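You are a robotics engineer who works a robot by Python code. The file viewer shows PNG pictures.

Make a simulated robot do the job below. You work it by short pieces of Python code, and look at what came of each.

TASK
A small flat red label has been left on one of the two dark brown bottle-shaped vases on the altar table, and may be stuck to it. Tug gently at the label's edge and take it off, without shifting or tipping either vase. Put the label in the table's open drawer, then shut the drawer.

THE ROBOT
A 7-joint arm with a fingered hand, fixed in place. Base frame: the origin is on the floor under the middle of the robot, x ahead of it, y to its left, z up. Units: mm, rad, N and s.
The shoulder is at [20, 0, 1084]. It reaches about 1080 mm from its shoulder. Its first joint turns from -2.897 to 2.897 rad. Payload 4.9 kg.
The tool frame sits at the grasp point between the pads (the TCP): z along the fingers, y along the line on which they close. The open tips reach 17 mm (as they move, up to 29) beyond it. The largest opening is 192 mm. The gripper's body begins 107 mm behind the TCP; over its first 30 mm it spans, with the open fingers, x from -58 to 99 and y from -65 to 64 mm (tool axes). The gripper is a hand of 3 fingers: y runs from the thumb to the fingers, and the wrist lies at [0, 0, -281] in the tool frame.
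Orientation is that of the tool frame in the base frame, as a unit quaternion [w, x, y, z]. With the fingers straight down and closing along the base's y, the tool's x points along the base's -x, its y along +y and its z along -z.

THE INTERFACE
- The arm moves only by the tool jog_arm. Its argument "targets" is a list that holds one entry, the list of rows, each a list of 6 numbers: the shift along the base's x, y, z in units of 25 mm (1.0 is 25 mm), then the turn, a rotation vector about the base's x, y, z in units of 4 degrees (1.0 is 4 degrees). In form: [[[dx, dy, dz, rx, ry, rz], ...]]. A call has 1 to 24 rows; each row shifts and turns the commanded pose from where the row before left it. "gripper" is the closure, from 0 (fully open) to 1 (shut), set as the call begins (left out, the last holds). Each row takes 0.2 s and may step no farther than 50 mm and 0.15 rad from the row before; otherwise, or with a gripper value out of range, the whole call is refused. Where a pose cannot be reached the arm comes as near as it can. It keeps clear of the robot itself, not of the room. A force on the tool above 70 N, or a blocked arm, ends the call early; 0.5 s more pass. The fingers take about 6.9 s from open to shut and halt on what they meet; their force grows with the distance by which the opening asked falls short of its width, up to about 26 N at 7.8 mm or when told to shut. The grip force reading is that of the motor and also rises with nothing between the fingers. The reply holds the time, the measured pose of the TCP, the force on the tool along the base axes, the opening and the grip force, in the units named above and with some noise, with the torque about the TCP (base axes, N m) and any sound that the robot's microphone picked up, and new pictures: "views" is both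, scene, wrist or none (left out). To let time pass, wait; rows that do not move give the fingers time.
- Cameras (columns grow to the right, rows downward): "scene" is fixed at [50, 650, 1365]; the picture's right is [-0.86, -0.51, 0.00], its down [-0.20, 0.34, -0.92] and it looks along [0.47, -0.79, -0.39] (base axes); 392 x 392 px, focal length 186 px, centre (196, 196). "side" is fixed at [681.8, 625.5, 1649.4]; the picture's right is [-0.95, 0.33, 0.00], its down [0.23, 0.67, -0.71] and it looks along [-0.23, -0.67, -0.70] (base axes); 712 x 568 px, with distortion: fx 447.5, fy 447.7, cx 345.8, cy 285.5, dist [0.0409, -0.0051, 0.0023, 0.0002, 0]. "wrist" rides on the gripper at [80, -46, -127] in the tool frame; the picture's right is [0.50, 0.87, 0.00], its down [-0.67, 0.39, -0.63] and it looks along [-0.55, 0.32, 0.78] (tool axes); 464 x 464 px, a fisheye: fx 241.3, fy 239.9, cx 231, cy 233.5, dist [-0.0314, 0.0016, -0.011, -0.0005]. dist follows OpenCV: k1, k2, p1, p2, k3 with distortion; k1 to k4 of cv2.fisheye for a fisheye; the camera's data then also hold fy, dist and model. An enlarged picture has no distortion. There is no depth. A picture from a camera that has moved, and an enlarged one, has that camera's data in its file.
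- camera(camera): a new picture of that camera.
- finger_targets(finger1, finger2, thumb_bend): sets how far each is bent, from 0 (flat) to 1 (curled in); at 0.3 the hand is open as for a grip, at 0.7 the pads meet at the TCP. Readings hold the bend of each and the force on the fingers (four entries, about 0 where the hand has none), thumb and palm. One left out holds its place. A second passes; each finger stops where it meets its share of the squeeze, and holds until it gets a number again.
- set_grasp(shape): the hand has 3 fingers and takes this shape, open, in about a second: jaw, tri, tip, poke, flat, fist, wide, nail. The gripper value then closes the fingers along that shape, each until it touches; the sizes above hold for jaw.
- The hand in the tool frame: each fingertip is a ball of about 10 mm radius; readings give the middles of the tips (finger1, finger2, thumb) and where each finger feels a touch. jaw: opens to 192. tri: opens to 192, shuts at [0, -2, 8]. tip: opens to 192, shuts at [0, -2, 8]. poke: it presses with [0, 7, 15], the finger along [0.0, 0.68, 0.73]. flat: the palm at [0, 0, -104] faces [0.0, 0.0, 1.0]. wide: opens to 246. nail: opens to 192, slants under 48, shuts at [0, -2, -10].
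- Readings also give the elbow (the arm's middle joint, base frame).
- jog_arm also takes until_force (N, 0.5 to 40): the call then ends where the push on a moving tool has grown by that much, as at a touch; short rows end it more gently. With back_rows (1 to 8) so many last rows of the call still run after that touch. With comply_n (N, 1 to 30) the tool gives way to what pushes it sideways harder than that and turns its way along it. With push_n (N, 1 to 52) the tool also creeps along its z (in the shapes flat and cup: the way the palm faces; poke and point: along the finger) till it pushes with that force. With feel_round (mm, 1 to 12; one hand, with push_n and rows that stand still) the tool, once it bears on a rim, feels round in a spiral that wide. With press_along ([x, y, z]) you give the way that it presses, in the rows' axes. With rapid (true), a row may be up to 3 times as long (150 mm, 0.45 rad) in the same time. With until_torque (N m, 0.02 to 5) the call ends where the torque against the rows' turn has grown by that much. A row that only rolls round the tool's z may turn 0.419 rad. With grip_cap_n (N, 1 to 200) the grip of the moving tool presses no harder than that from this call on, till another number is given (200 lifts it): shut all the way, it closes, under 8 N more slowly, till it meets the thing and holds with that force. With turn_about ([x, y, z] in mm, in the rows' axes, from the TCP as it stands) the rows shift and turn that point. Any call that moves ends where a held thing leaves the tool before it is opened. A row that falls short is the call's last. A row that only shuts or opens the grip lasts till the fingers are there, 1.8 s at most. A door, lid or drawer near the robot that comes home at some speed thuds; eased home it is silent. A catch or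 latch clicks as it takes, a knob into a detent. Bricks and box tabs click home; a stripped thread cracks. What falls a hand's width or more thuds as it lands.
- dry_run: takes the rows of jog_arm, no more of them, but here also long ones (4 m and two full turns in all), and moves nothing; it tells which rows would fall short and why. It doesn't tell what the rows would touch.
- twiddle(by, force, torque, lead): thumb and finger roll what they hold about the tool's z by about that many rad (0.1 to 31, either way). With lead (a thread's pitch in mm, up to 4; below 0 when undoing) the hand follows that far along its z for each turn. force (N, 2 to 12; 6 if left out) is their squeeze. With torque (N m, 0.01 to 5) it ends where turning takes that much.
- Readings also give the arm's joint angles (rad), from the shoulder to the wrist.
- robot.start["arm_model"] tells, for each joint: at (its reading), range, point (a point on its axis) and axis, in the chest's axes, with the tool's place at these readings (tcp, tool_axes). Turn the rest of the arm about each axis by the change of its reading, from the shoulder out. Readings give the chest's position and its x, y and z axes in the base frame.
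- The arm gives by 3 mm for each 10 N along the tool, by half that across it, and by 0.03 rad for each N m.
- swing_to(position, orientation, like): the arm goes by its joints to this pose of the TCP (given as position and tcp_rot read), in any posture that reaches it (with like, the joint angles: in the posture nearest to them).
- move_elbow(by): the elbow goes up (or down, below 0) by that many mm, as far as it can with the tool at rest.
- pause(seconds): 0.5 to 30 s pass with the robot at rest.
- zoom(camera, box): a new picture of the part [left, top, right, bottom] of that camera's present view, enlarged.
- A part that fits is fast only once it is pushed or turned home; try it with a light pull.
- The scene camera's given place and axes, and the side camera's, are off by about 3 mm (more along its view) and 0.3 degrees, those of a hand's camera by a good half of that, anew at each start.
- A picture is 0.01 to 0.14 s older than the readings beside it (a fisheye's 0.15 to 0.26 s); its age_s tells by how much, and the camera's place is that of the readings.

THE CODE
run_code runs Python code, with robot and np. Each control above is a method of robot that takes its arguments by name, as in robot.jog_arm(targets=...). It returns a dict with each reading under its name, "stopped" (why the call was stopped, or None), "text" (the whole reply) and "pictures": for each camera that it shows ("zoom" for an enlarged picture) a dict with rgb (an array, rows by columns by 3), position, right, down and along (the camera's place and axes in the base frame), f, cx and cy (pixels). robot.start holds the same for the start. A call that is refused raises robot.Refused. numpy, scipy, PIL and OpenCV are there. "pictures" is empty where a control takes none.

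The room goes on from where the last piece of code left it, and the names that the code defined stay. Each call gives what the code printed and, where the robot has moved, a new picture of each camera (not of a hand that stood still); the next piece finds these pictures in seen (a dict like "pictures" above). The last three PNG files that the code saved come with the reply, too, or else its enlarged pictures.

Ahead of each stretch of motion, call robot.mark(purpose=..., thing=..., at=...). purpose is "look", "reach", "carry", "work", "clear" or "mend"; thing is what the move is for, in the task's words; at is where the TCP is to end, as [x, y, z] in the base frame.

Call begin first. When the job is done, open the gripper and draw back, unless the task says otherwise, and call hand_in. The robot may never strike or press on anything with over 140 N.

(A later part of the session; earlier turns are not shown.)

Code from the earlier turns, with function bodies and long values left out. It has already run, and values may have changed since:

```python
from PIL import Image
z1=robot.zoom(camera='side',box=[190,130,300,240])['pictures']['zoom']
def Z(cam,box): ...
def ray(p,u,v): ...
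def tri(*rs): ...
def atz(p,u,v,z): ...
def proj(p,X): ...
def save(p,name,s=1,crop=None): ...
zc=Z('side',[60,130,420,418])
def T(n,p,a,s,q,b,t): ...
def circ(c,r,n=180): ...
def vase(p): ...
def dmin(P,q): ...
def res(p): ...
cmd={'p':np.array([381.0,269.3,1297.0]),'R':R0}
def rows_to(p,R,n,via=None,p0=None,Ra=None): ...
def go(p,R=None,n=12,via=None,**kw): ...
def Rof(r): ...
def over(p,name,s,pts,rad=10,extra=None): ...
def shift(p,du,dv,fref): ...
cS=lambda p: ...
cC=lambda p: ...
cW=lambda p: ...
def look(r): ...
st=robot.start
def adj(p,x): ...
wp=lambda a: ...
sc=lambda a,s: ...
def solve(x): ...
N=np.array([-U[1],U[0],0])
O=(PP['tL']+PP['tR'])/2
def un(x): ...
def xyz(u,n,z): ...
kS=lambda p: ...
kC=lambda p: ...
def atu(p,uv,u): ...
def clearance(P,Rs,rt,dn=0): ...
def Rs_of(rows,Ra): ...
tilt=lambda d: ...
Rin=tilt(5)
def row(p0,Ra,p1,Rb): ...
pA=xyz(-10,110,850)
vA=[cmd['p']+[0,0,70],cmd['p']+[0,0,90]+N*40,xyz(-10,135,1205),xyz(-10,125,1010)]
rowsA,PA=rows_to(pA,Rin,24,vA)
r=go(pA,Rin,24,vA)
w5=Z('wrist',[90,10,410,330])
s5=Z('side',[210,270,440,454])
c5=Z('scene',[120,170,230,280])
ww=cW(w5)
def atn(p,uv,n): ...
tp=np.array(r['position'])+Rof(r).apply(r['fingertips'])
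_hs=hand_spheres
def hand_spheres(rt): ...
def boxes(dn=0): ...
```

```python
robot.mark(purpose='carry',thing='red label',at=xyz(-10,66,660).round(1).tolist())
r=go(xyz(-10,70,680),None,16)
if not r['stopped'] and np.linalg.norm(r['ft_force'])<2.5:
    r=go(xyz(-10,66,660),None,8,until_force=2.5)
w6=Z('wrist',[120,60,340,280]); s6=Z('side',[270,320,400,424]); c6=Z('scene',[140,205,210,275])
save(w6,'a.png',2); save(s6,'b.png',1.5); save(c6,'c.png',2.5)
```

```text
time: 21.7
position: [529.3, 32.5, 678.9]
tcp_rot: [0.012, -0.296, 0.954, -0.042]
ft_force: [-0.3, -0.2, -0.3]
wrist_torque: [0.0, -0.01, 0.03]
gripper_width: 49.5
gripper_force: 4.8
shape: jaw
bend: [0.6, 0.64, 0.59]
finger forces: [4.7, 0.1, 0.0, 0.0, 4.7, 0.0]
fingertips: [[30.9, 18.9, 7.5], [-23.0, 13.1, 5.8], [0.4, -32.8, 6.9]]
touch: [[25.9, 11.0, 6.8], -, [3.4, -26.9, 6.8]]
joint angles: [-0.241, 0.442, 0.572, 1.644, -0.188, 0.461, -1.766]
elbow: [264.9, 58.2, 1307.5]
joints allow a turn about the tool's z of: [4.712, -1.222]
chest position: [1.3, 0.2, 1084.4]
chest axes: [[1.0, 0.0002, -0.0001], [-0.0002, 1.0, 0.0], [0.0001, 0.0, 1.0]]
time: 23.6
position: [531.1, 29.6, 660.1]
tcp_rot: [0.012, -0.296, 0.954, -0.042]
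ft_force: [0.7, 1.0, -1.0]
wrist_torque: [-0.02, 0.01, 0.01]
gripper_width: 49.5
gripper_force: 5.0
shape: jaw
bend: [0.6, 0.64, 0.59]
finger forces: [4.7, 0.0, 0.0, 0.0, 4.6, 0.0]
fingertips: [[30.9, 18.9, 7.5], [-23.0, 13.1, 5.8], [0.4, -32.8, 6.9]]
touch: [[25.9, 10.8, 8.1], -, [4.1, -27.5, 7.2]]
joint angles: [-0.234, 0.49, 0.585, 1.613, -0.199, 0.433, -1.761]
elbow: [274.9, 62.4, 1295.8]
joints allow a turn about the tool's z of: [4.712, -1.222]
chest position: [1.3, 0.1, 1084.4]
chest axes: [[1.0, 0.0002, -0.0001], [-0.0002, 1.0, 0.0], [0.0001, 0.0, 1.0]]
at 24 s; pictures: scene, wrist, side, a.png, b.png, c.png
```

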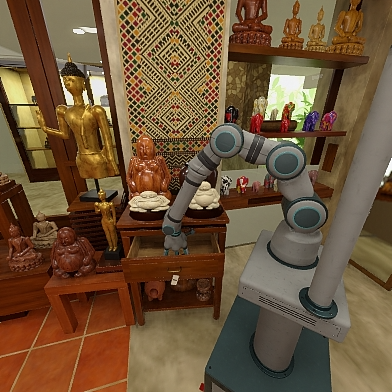

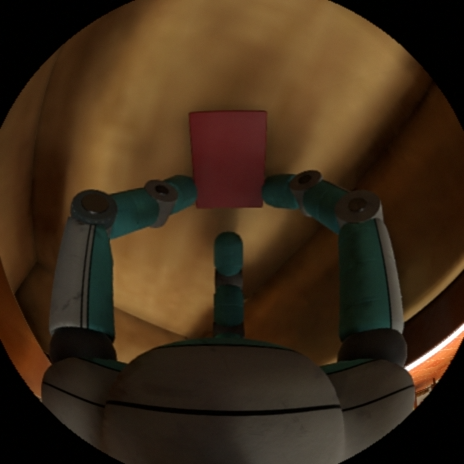

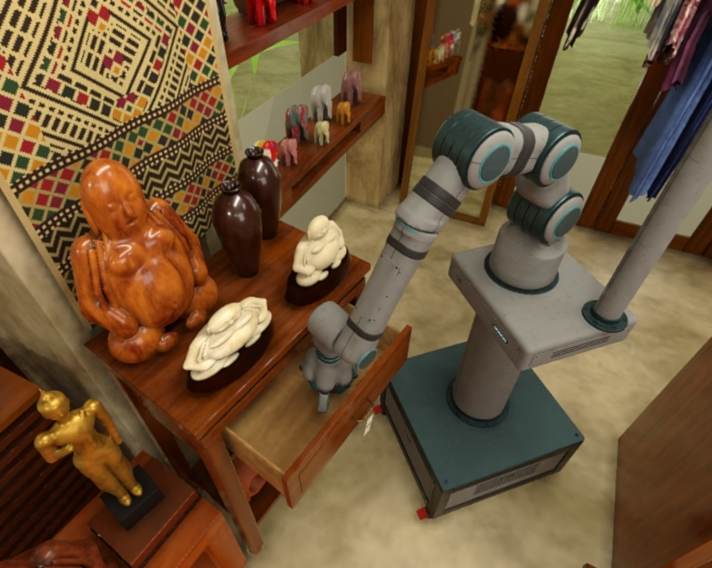

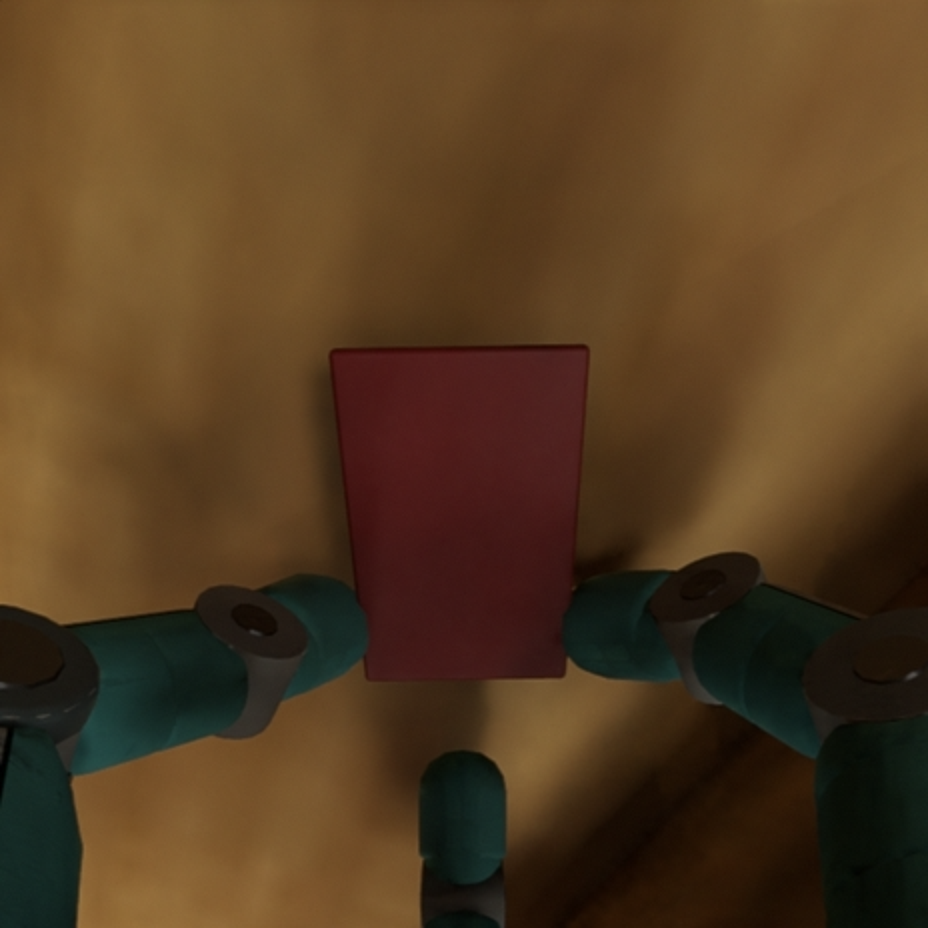

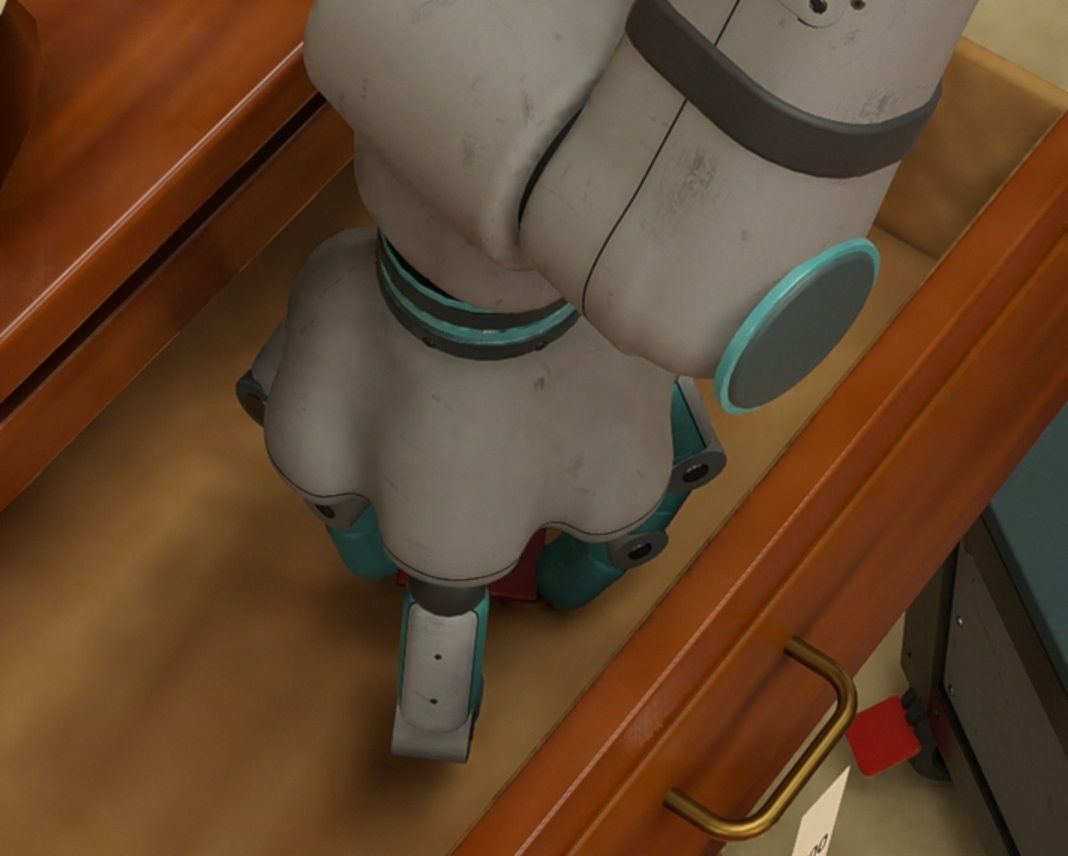

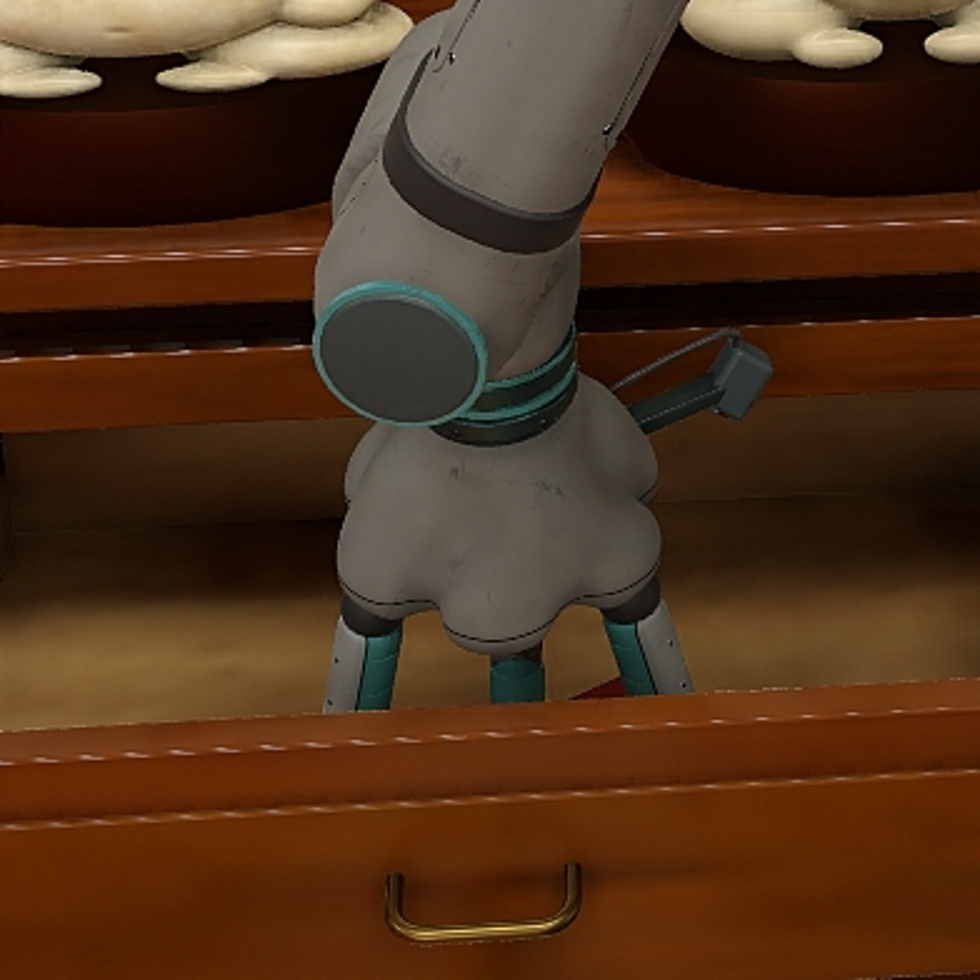

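```python
robot.mark(purpose='clear',thing='red label',at=xyz(-10,105,820).round(1).tolist())
r=robot.jog_arm(targets=[[[0]*6]*2],gripper=0.685); print(r['text'])
w6=Z('wrist',[120,60,340,280]); save(w6,'a.png',2)
```

```text
time: 24.8
position: [531.1, 29.7, 660.3]
tcp_rot: [0.012, -0.296, 0.954, -0.042]
ft_force: [-0.6, 0.3, 0.7]
mean force: [0.14, 0.16, 0.05]
wrist_torque: [-0.04, -0.02, 0.01]
gripper_width: 60.6
gripper_force: 0.1
shape: jaw
bend: [0.58, 0.58, 0.57]
finger forces: [0.1, 0.0, 0.0, 0.0, 0.0, 0.0]
fingertips: [[33.4, 20.9, 7.5], [-32.6, 18.8, 6.7], [-0.3, -38.8, 6.9]]
joint angles: [-0.234, 0.489, 0.585, 1.613, -0.199, 0.433, -1.761]
elbow: [274.9, 62.4, 1295.8]
joints allow a turn about the tool's z of: [4.712, -1.222]
chest position: [1.3, 0.1, 1084.4]
chest axes: [[1.0, 0.0002, -0.0001], [-0.0002, 1.0, 0.0], [0.0001, 0.0, 1.0]]
at 25 s; pictures: scene, wrist, side, a.png
```

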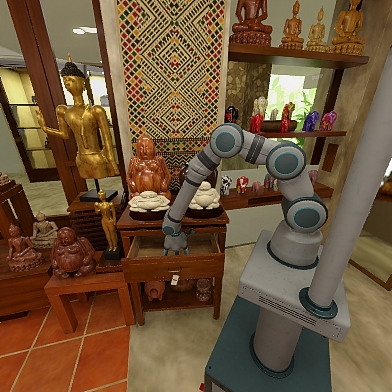

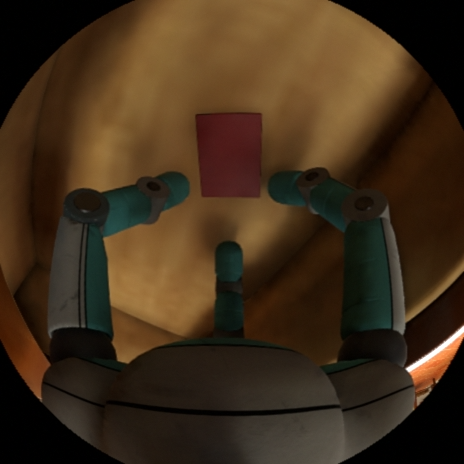

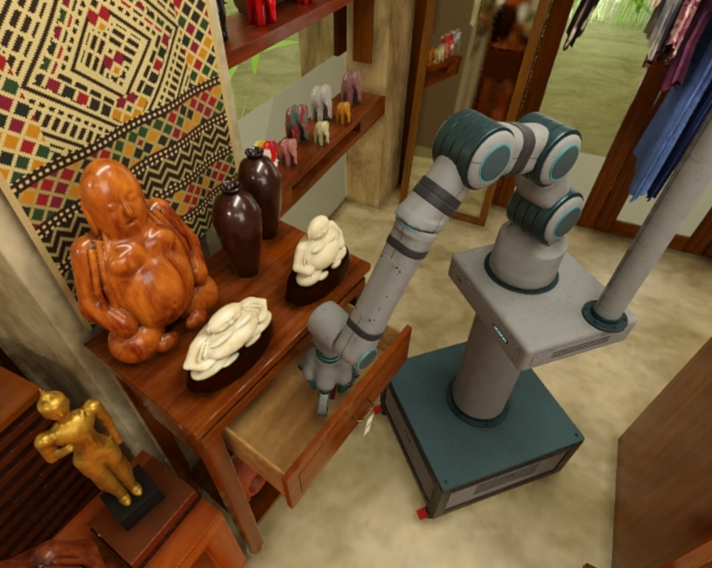

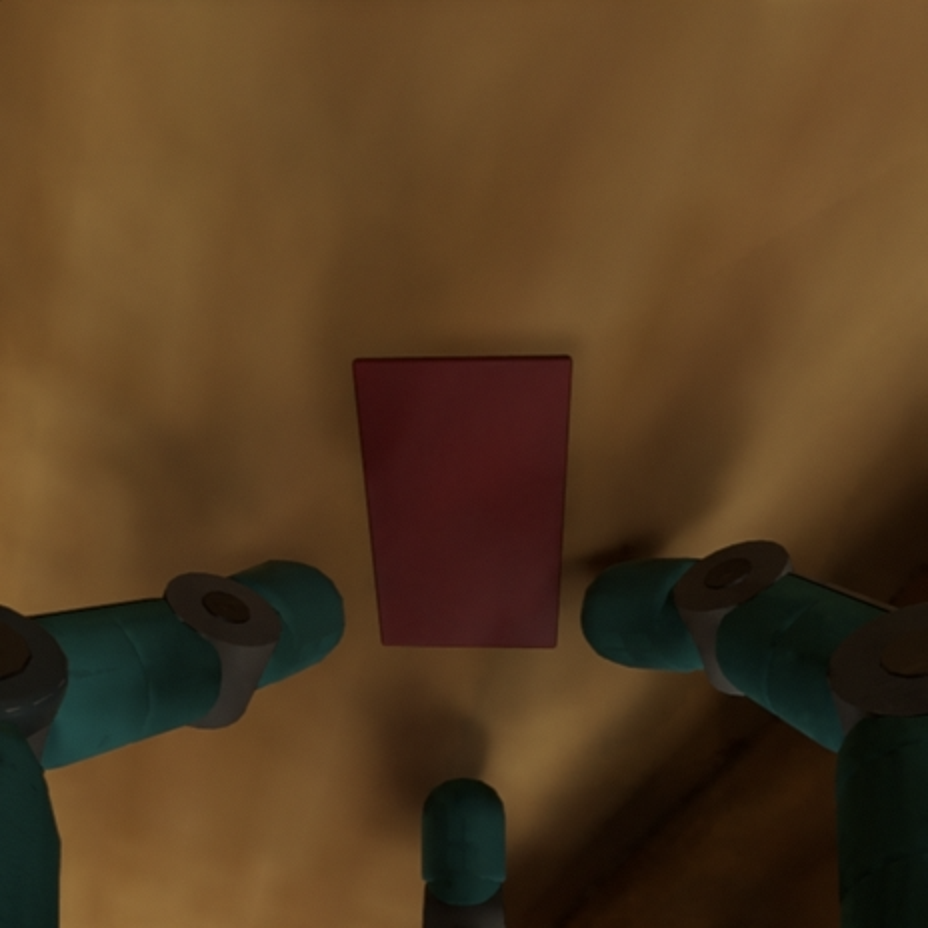

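```python
pC=xyz(-10,97,790); Rp=tilt(55); pD=xyz(-100,225,700)
vD=[xyz(-15,112,850),xyz(-85,250,880),xyz(-100,250,730)]
rowsC,PC=rows_to(pC,Rin,10); print(clearance(PC,Rs_of(rowsC,Rin),40))
rowsD,PD=rows_to(pD,Rp,20,vD,p0=pC,Ra=Rin); print(np.abs(rowsD).max(0),clearance(PD,Rs_of(rowsD,Rin),40))
print(un(pD+Rp.apply(r['fingertips'])), pD+Rp.apply([0,0,-281]))
print('shut',clearance([xyz(-100,28,700)],[Rp],40,dn=-181))
print(robot.dry_run(targets=[[row(cmd['p'],Rin,pC,Rin)]+rowsD+[row(pD,Rp,xyz(-100,120,700),Rp),row(xyz(-100,120,700),Rp,xyz(-100,20,700),Rp)]])['text'])
```

```text
{'top': (11, 7), 'apron': (7, 4), 'front': (11, 0), 'inner': (8, 4), 'wR': (28, 3), 'wL': (26, 9), 'handle': (48, 4)}
[7.93051099e-01 3.83520707e-01 7.92781581e-01 8.01832584e-01
 5.59456810e-01 6.01985061e-18] {'top': (16, 0), 'apron': (29, 0), 'front': (12, 20), 'inner': (29, 0), 'wR': (42, 0), 'wL': (26, 0), 'handle': (38, 20)}
[[-133.4  230.8  678.6]
 [ -67.4  230.3  680.8]
 [ -99.7  197.1  727.8]] [235.71168394 296.46935628 861.17497861]
shut {'top': (36, 0), 'apron': (6, 0), 'front': (-4, 0), 'inner': (16, 0), 'wR': (59, 0), 'wL': (110, 0), 'handle': (26, 0)}
every row is in reach
fingertips at the last pose, as now bent (base frame): [[453.0, -76.0, 679.0], [508.0, -37.0, 680.0], [500.0, -83.0, 728.0]]
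at 25 s; pictures: scene, wrist, side
```

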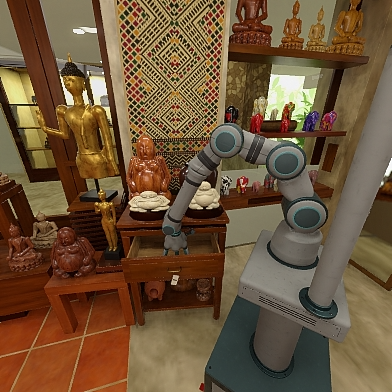

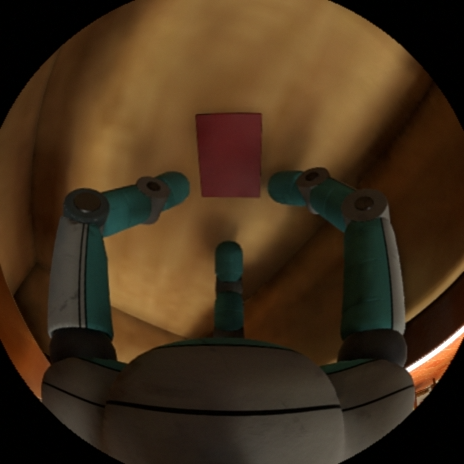

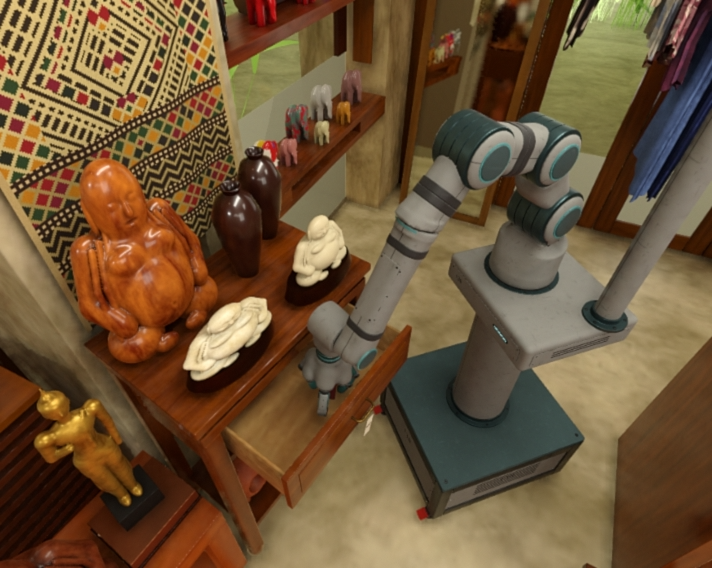

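```python
S0=kS(st['pictures']['side']); C0=kC(st['pictures']['scene'])
print(tri(ray(S0,532,355),ray(C0,240,281)),tri(ray(S0,606,316),ray(C0,318,302)),tri(ray(S0,453,255),ray(C0,263,230)))
pD=xyz(100,225,685); vD=[xyz(-8,114,850),xyz(85,255,890),xyz(100,250,720)]
rowsD,PD=rows_to(pD,Rp,20,vD,p0=pC,Ra=Rin); print(np.abs(rowsD).max(0),clearance(PD,Rs_of(rowsD,Rin),40)); print(pD+Rp.apply([0,0,-281]))
print('shut',clearance([xyz(100,28,685)],[Rp],40,dn=-181))
print(robot.dry_run(targets=[[row(cmd['p'],Rin,pC,Rin)]+rowsD+[row(pD,Rp,xyz(100,120,685),Rp),row(xyz(100,120,685),Rp,xyz(100,20,685),Rp)]])['text'])
```

```text
(array([146.7, 223.6, 901.5]), [1.5, 1.5]) (array([-56. , 193.3, 911.7]), [0.4, 0.4]) (array([ 147.1, -104.2,  898.7]), [0.6, 0.6])
[1.27268242e-01 9.42529413e-01 8.91303181e-01 8.01832584e-01
 5.59456810e-01 6.01985061e-18] {'top': (16, 0), 'apron': (29, 0), 'front': (12, 20), 'inner': (29, 0), 'wR': (42, 0), 'wL': (26, 0), 'handle': (40, 15)}
[399.73335712 410.91100397 846.17497861]
shut {'top': (49, 0), 'apron': (15, 0), 'front': (-4, 0), 'inner': (16, 0), 'wR': (126, 0), 'wL': (73, 0), 'handle': (36, 0)}
every row is in reach
fingertips at the last pose, as now bent (base frame): [[617.0, 39.0, 664.0], [672.0, 77.0, 665.0], [664.0, 31.0, 713.0]]
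at 25 s; pictures: scene, wrist, side
```

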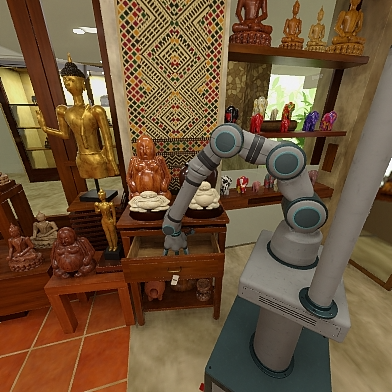

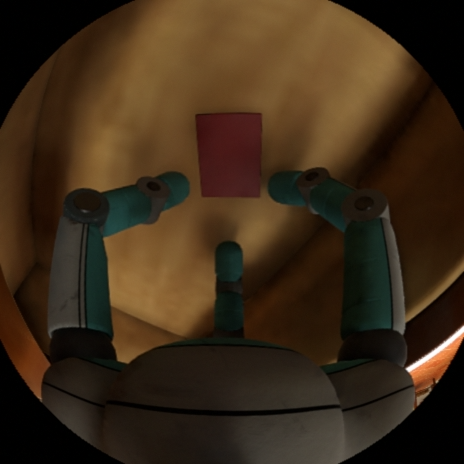

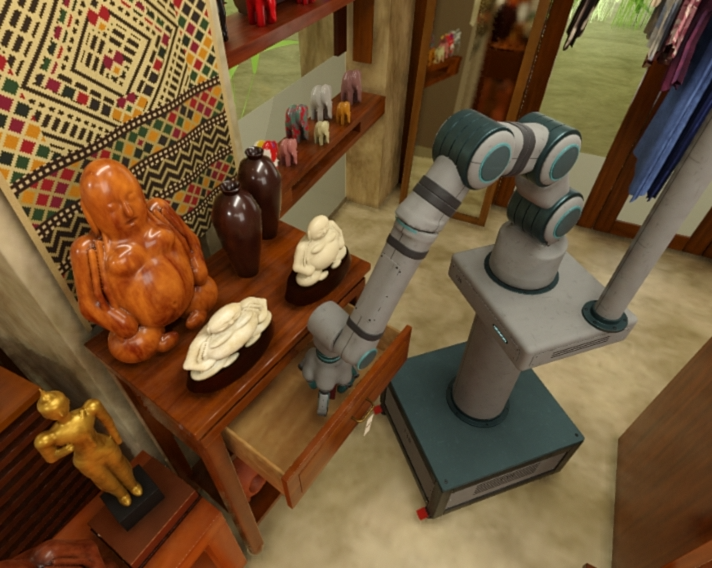

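```python
robot.mark(purpose='clear',thing='red label',at=pC.round(1).tolist())
r=go(pC,Rin,10)
if not r['stopped']:
    robot.mark(purpose='reach',thing='drawer',at=pD.round(1).tolist())
    r=go(pD,Rp,20,vD,grip_cap_n=200)
s7=Z('side',[200,290,450,520]); c7=Z('scene',[105,200,235,330]); save(s7,'b.png',1.5); save(c7,'c.png',2.5)
```

```text
time: 27.1
position: [513.2, 54.2, 790.8]
tcp_rot: [0.012, -0.296, 0.954, -0.042]
ft_force: [-0.4, -0.4, 0.4]
wrist_torque: [-0.02, 0.01, 0.0]
gripper_width: 60.4
gripper_force: 0.0
shape: jaw
bend: [0.58, 0.58, 0.57]
finger forces: [0.0, 0.0, 0.0, 0.0, 0.1, 0.1]
fingertips: [[33.4, 20.9, 7.5], [-34.3, 19.8, 6.3], [-0.3, -38.8, 6.9]]
joint angles: [-0.295, 0.202, 0.501, 1.778, -0.143, 0.637, -1.766]
elbow: [194.8, 50.2, 1373.9]
joints allow a turn about the tool's z of: [4.712, -1.222]
chest position: [1.3, 0.2, 1084.4]
chest axes: [[1.0, 0.0002, -0.0001], [-0.0002, 1.0, 0.0], [0.0001, 0.0, 1.0]]
time: 31.6
position: [530.1, 223.3, 684.5]
tcp_rot: [0.14, -0.267, 0.846, -0.439]
ft_force: [0.2, 0.7, 0.1]
wrist_torque: [0.0, 0.0, 0.0]
gripper_width: 60.4
gripper_force: 0.1
shape: jaw
bend: [0.57, 0.58, 0.57]
finger forces: [0.1, 0.0, 0.0, 0.0, 0.0, 0.0]
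fingertips: [[33.4, 20.9, 7.5], [-34.3, 19.8, 6.3], [-0.3, -38.8, 6.9]]
joint angles: [-0.883, 0.761, 0.672, 1.332, -1.087, 1.1, -0.407]
elbow: [215.5, 238.8, 1203.0]
joints allow a turn about the tool's z of: [3.491, -2.618]
chest position: [1.3, 0.2, 1084.4]
chest axes: [[1.0, 0.0002, -0.0001], [-0.0002, 1.0, -0.0001], [0.0001, 0.0001, 1.0]]
at 32 s; pictures: scene, wrist, side, b.png, c.png
```

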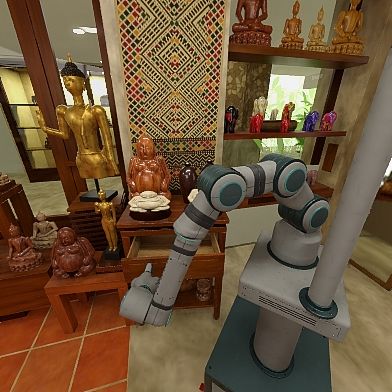

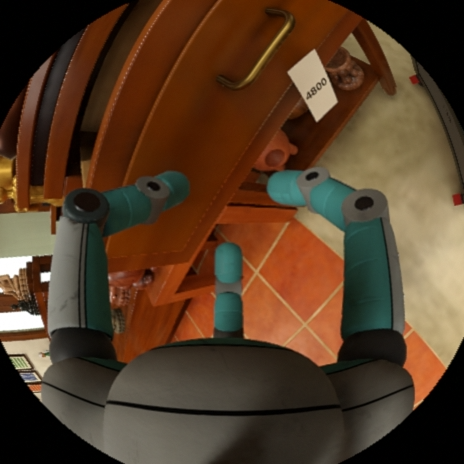

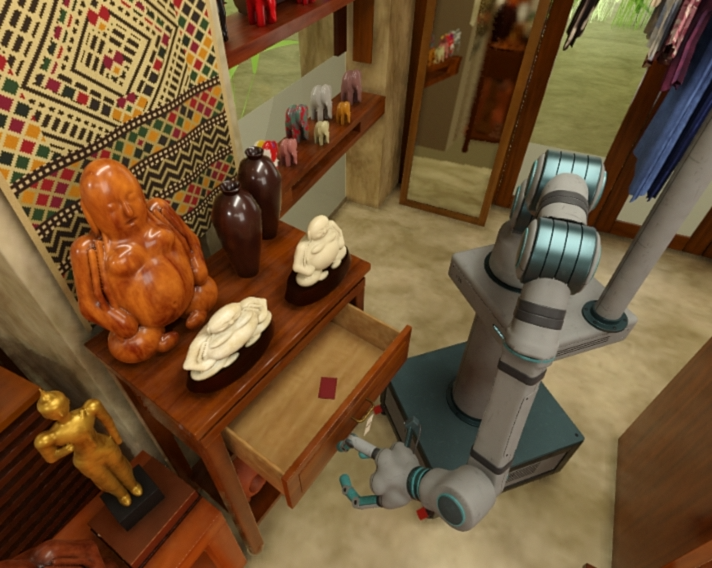

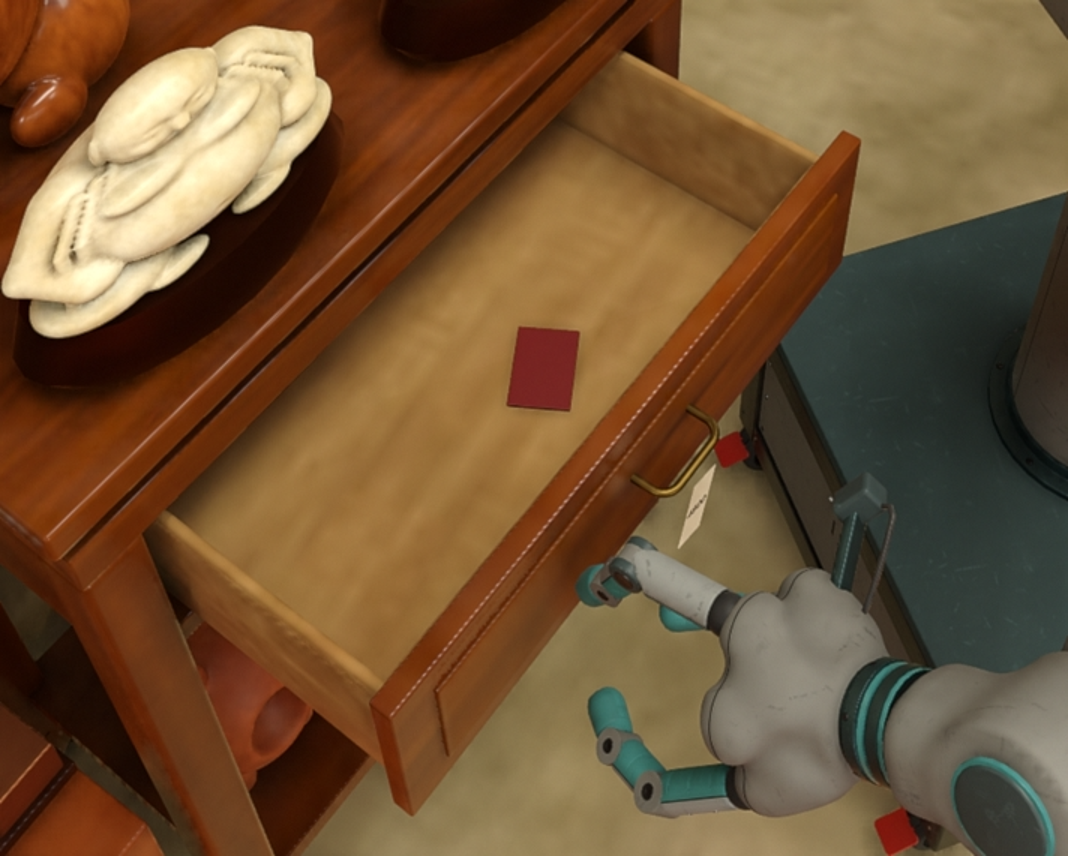

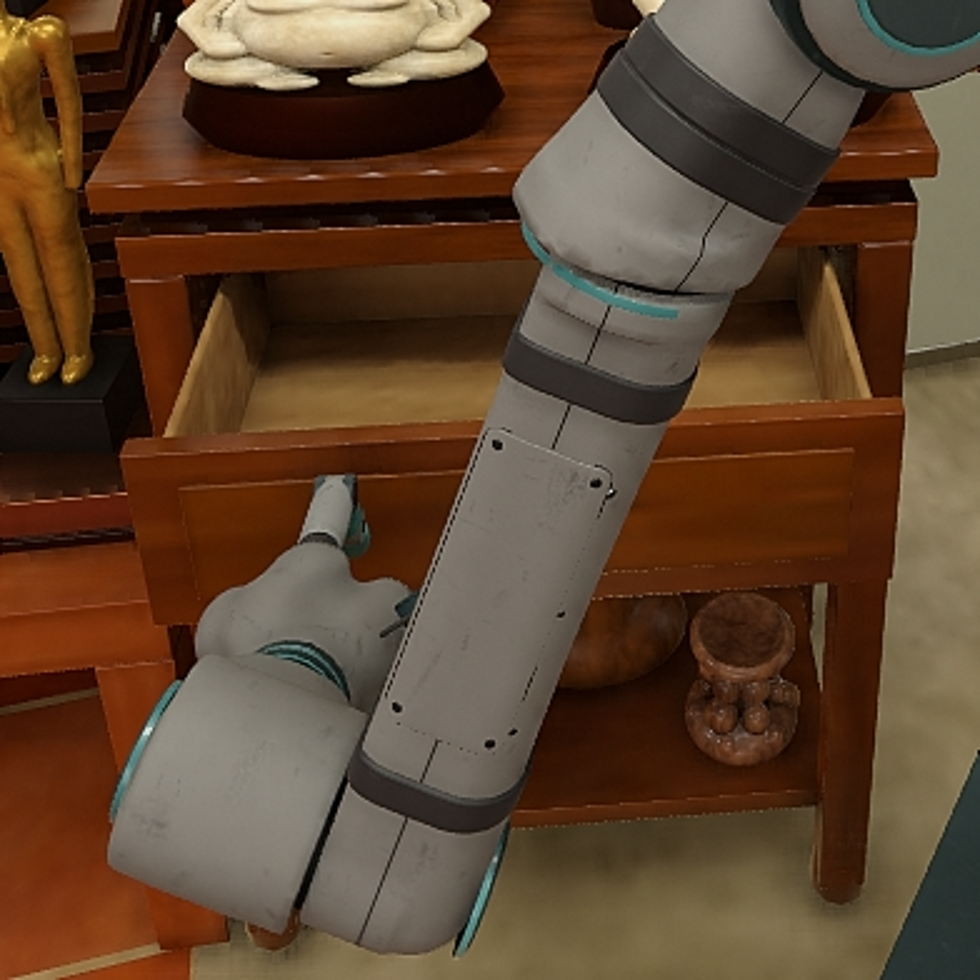

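```python
robot.mark(purpose='work',thing='drawer',at=xyz(100,28,685).round(1).tolist())
r=go(xyz(100,55,685),None,20,until_force=20); print(un(r['position']))
s7=Z('side',[180,270,430,500]); c7=Z('scene',[105,190,235,320]); save(s7,'b.png',1.5); save(c7,'c.png',2.5)
```

```text
time: 39.2
position: [627.3, 83.5, 685.1]
tcp_rot: [0.141, -0.267, 0.846, -0.439]
ft_force: [-0.8, 2.3, -1.3]
wrist_torque: [-0.02, -0.08, -0.01]
gripper_width: 59.5
gripper_force: 0.1
shape: jaw
bend: [0.57, 0.58, 0.58]
finger forces: [0.1, 0.0, 0.0, 0.0, 2.0, 0.0]
fingertips: [[33.4, 20.9, 7.5], [-34.3, 19.8, 6.3], [0.5, -40.0, 7.6]]
touch: [-, -, [1.1, -43.2, 18.9]]
joint angles: [-0.539, 0.714, 0.721, 1.36, -1.403, 0.976, -0.421]
elbow: [278.3, 158.1, 1205.1]
joints allow a turn about the tool's z of: [3.665, -2.618]
chest position: [1.3, 0.2, 1084.4]
chest axes: [[1.0, 0.0002, -0.0001], [-0.0002, 1.0, -0.0001], [0.0001, 0.0001, 1.0]]
[ 99.3  56.5 685.1]
at 39 s; pictures: scene, wrist, side, b.png, c.png
```

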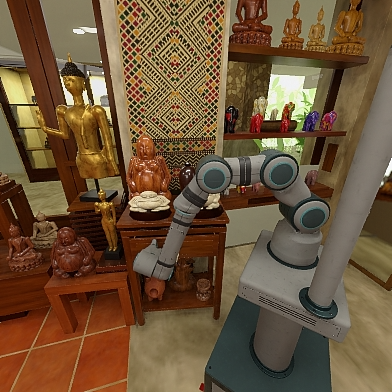

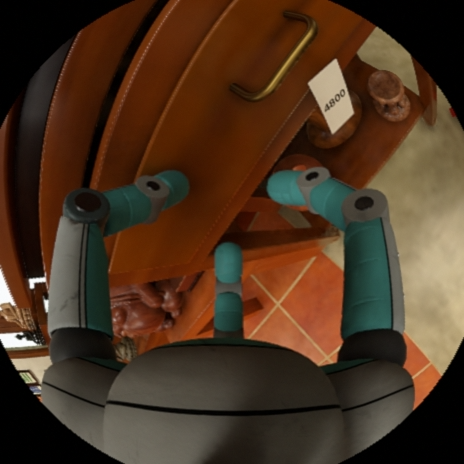

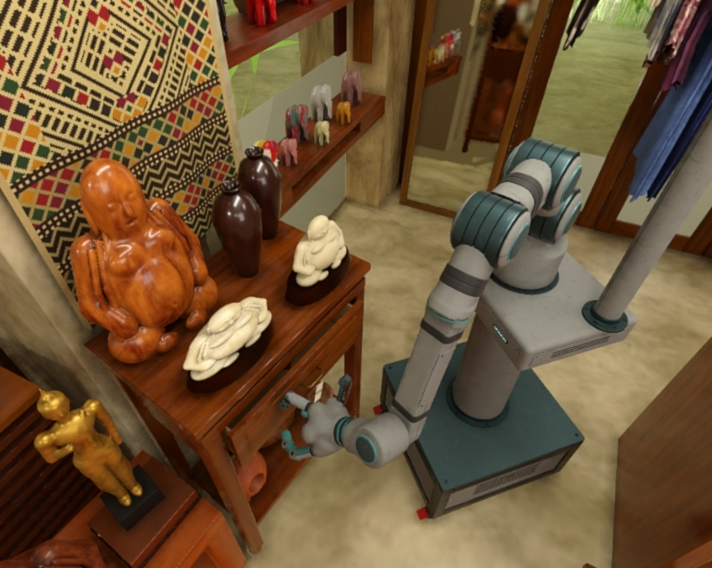

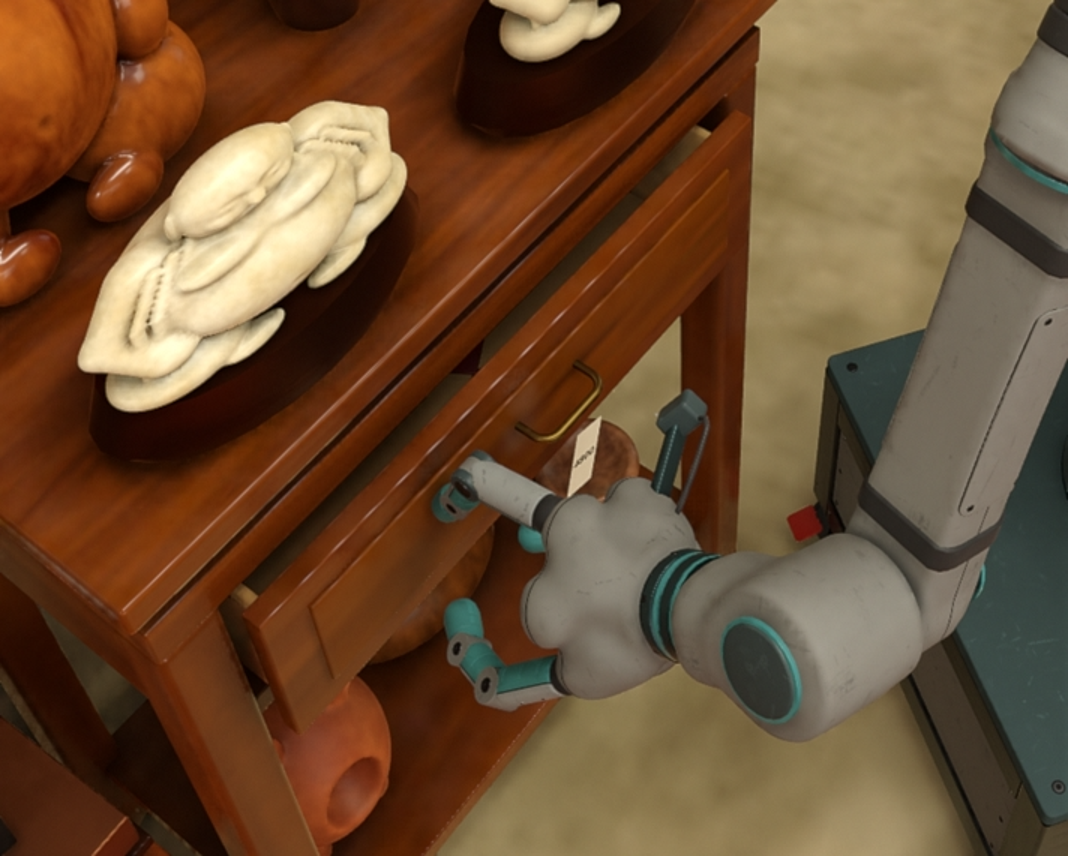

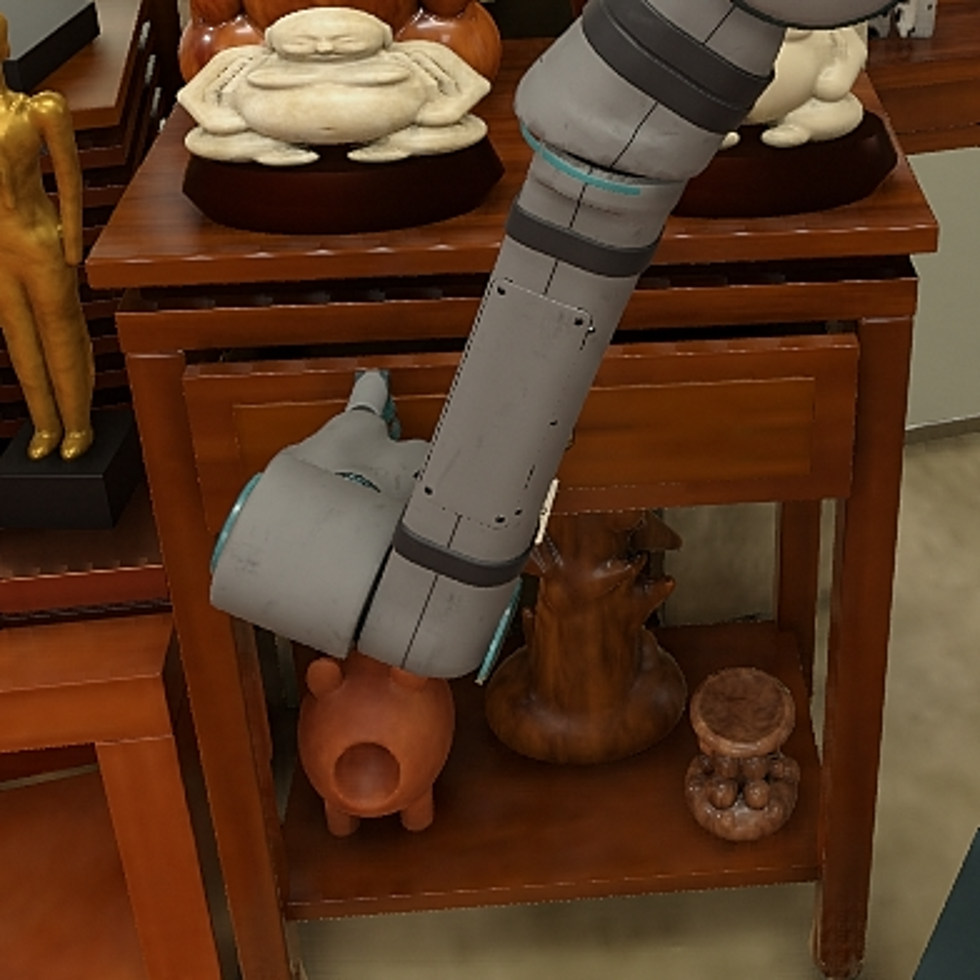

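```python
steps=[1.5]+[2.5]*7+[1.3]*16
r=robot.jog_arm(targets=[[[*(-N*s/25),0,0,0] for s in steps]],until_force=5); print(r['text'],un(r['position']))
s7=Z('side',[180,270,430,500]); c7=Z('scene',[105,190,235,320]); save(s7,'b.png',1.5); save(c7,'c.png',2.5)
```

```text
time: 43.3
position: [642.9, 59.3, 685.5]
tcp_rot: [0.141, -0.266, 0.845, -0.442]
ft_force: [-2.0, 3.3, -0.5]
wrist_torque: [-0.06, -0.05, 0.01]
gripper_width: 59.5
gripper_force: 0.1
shape: jaw
bend: [0.57, 0.58, 0.58]
finger forces: [0.0, 0.0, 0.0, 0.1, 3.0, 0.0]
fingertips: [[33.4, 20.9, 7.5], [-34.3, 19.8, 6.3], [0.5, -40.0, 7.6]]
touch: [-, -, [1.1, -41.7, 18.7]]
joint angles: [-0.485, 0.719, 0.724, 1.347, -1.454, 0.963, -0.426]
elbow: [287.8, 141.5, 1201.6]
joints allow a turn about the tool's z of: [3.665, -2.618]
chest position: [1.2, 0.2, 1084.4]
chest axes: [[1.0, 0.0002, 0.0], [-0.0002, 1.0, -0.0001], [0.0, 0.0001, 1.0]]
stopped in row 18: the force on the tool changed by as much as was asked; the commanded pose now lies on the row's line, as far along as the tool got [ 98.2  27.7 685.5]
at 43 s; pictures: scene, wrist, side, b.png, c.png
```

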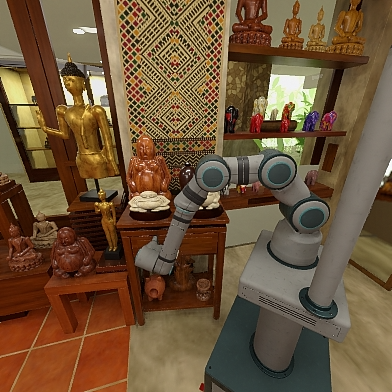

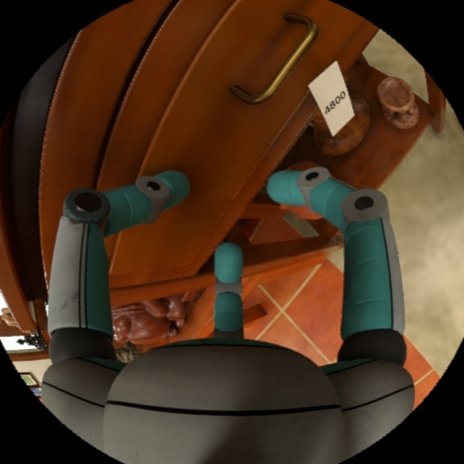

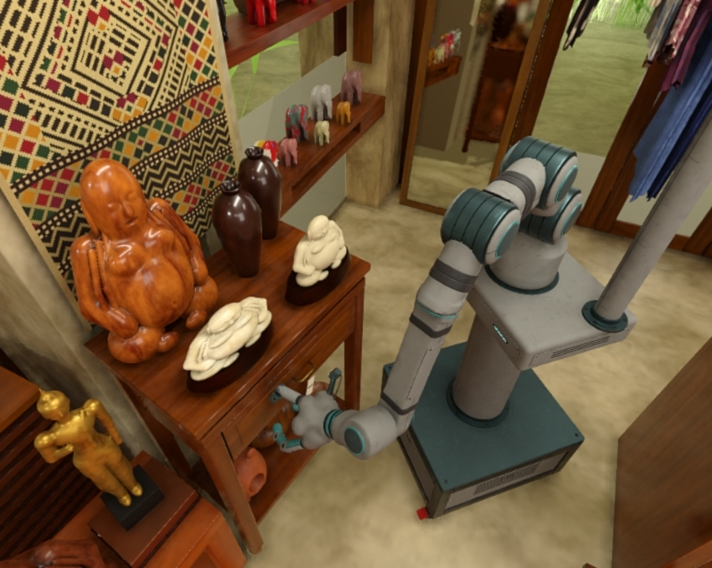

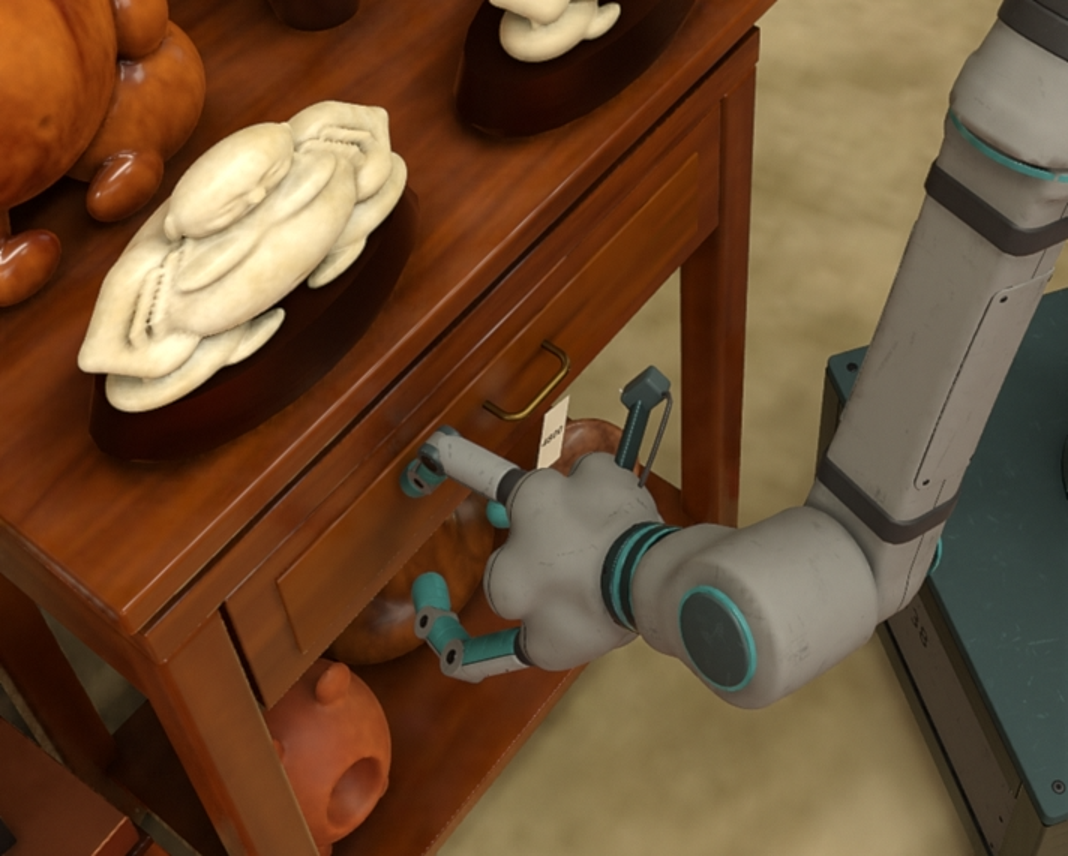

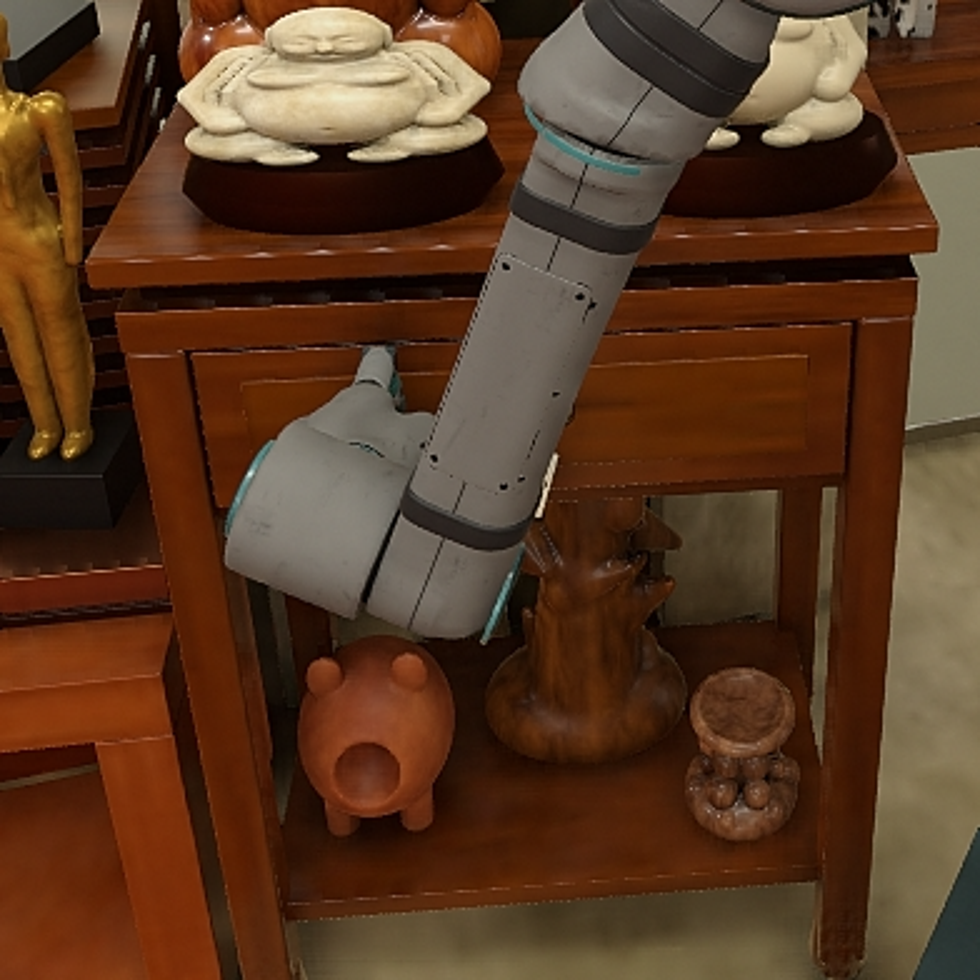

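```python
cmd['p']=xyz(100,27.5,685); pE=xyz(100,210,750)
robot.mark(purpose='clear',thing='drawer',at=pE.round(1).tolist())
r=go(xyz(100,60,697),None,4)
r=go(pE,None,22,gripper=0.0)
z1b=Z('side',[190,130,300,240]); zcb=Z('side',[60,130,420,418]); s8=Z('side',[180,270,430,500])
Image.fromarray(np.hstack([z1['rgb'],z1b['rgb']])).save('a.png')
Image.fromarray(np.hstack([zcb['rgb'],np.clip(3*np.abs(zc['rgb'].astype(int)-zcb['rgb']),0,255).astype(np.uint8)])).save('b.png'); save(s8,'c.png',1.5)
```

```text
time: 44.3
position: [624.8, 86.2, 696.9]
tcp_rot: [0.141, -0.267, 0.845, -0.441]
ft_force: [0.8, -0.4, 0.5]
wrist_torque: [0.02, 0.02, -0.01]
gripper_width: 60.7
gripper_force: 0.1
shape: jaw
bend: [0.57, 0.58, 0.57]
finger forces: [0.0, 0.0, 0.1, 0.1, 0.0, 0.0]
fingertips: [[33.4, 20.9, 7.5], [-34.3, 19.8, 6.3], [0.5, -40.0, 7.6]]
joint angles: [-0.548, 0.684, 0.723, 1.381, -1.395, 0.983, -0.424]
elbow: [273.6, 157.8, 1214.7]
joints allow a turn about the tool's z of: [3.665, -2.618]
chest position: [1.3, 0.2, 1084.4]
chest axes: [[1.0, 0.0002, -0.0001], [-0.0002, 1.0, -0.0001], [0.0001, 0.0001, 1.0]]
time: 50.2
position: [537.2, 210.0, 750.5]
tcp_rot: [0.139, -0.265, 0.846, -0.441]
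ft_force: [0.4, 0.1, -0.4]
wrist_torque: [-0.06, 0.01, 0.02]
gripper_width: 192.0
gripper_force: 0.1
shape: jaw
bend: [0.3, 0.3, 0.3]
finger forces: [0.1, 0.0, 0.0, 0.0, 0.0, 0.0]
fingertips: [[91.3, 53.0, 8.0], [-91.3, 52.9, 7.9], [-0.3, -105.3, 8.0]]
joint angles: [-0.859, 0.597, 0.665, 1.442, -1.077, 1.122, -0.471]
elbow: [204.4, 217.5, 1250.1]
joints allow a turn about the tool's z of: [3.665, -2.443]
chest position: [1.2, 0.2, 1084.4]
chest axes: [[1.0, 0.0002, -0.0001], [-0.0002, 1.0, -0.0001], [0.0001, 0.0001, 1.0]]
at 50 s; pictures: scene, wrist, side, a.png, b.png, c.png
```

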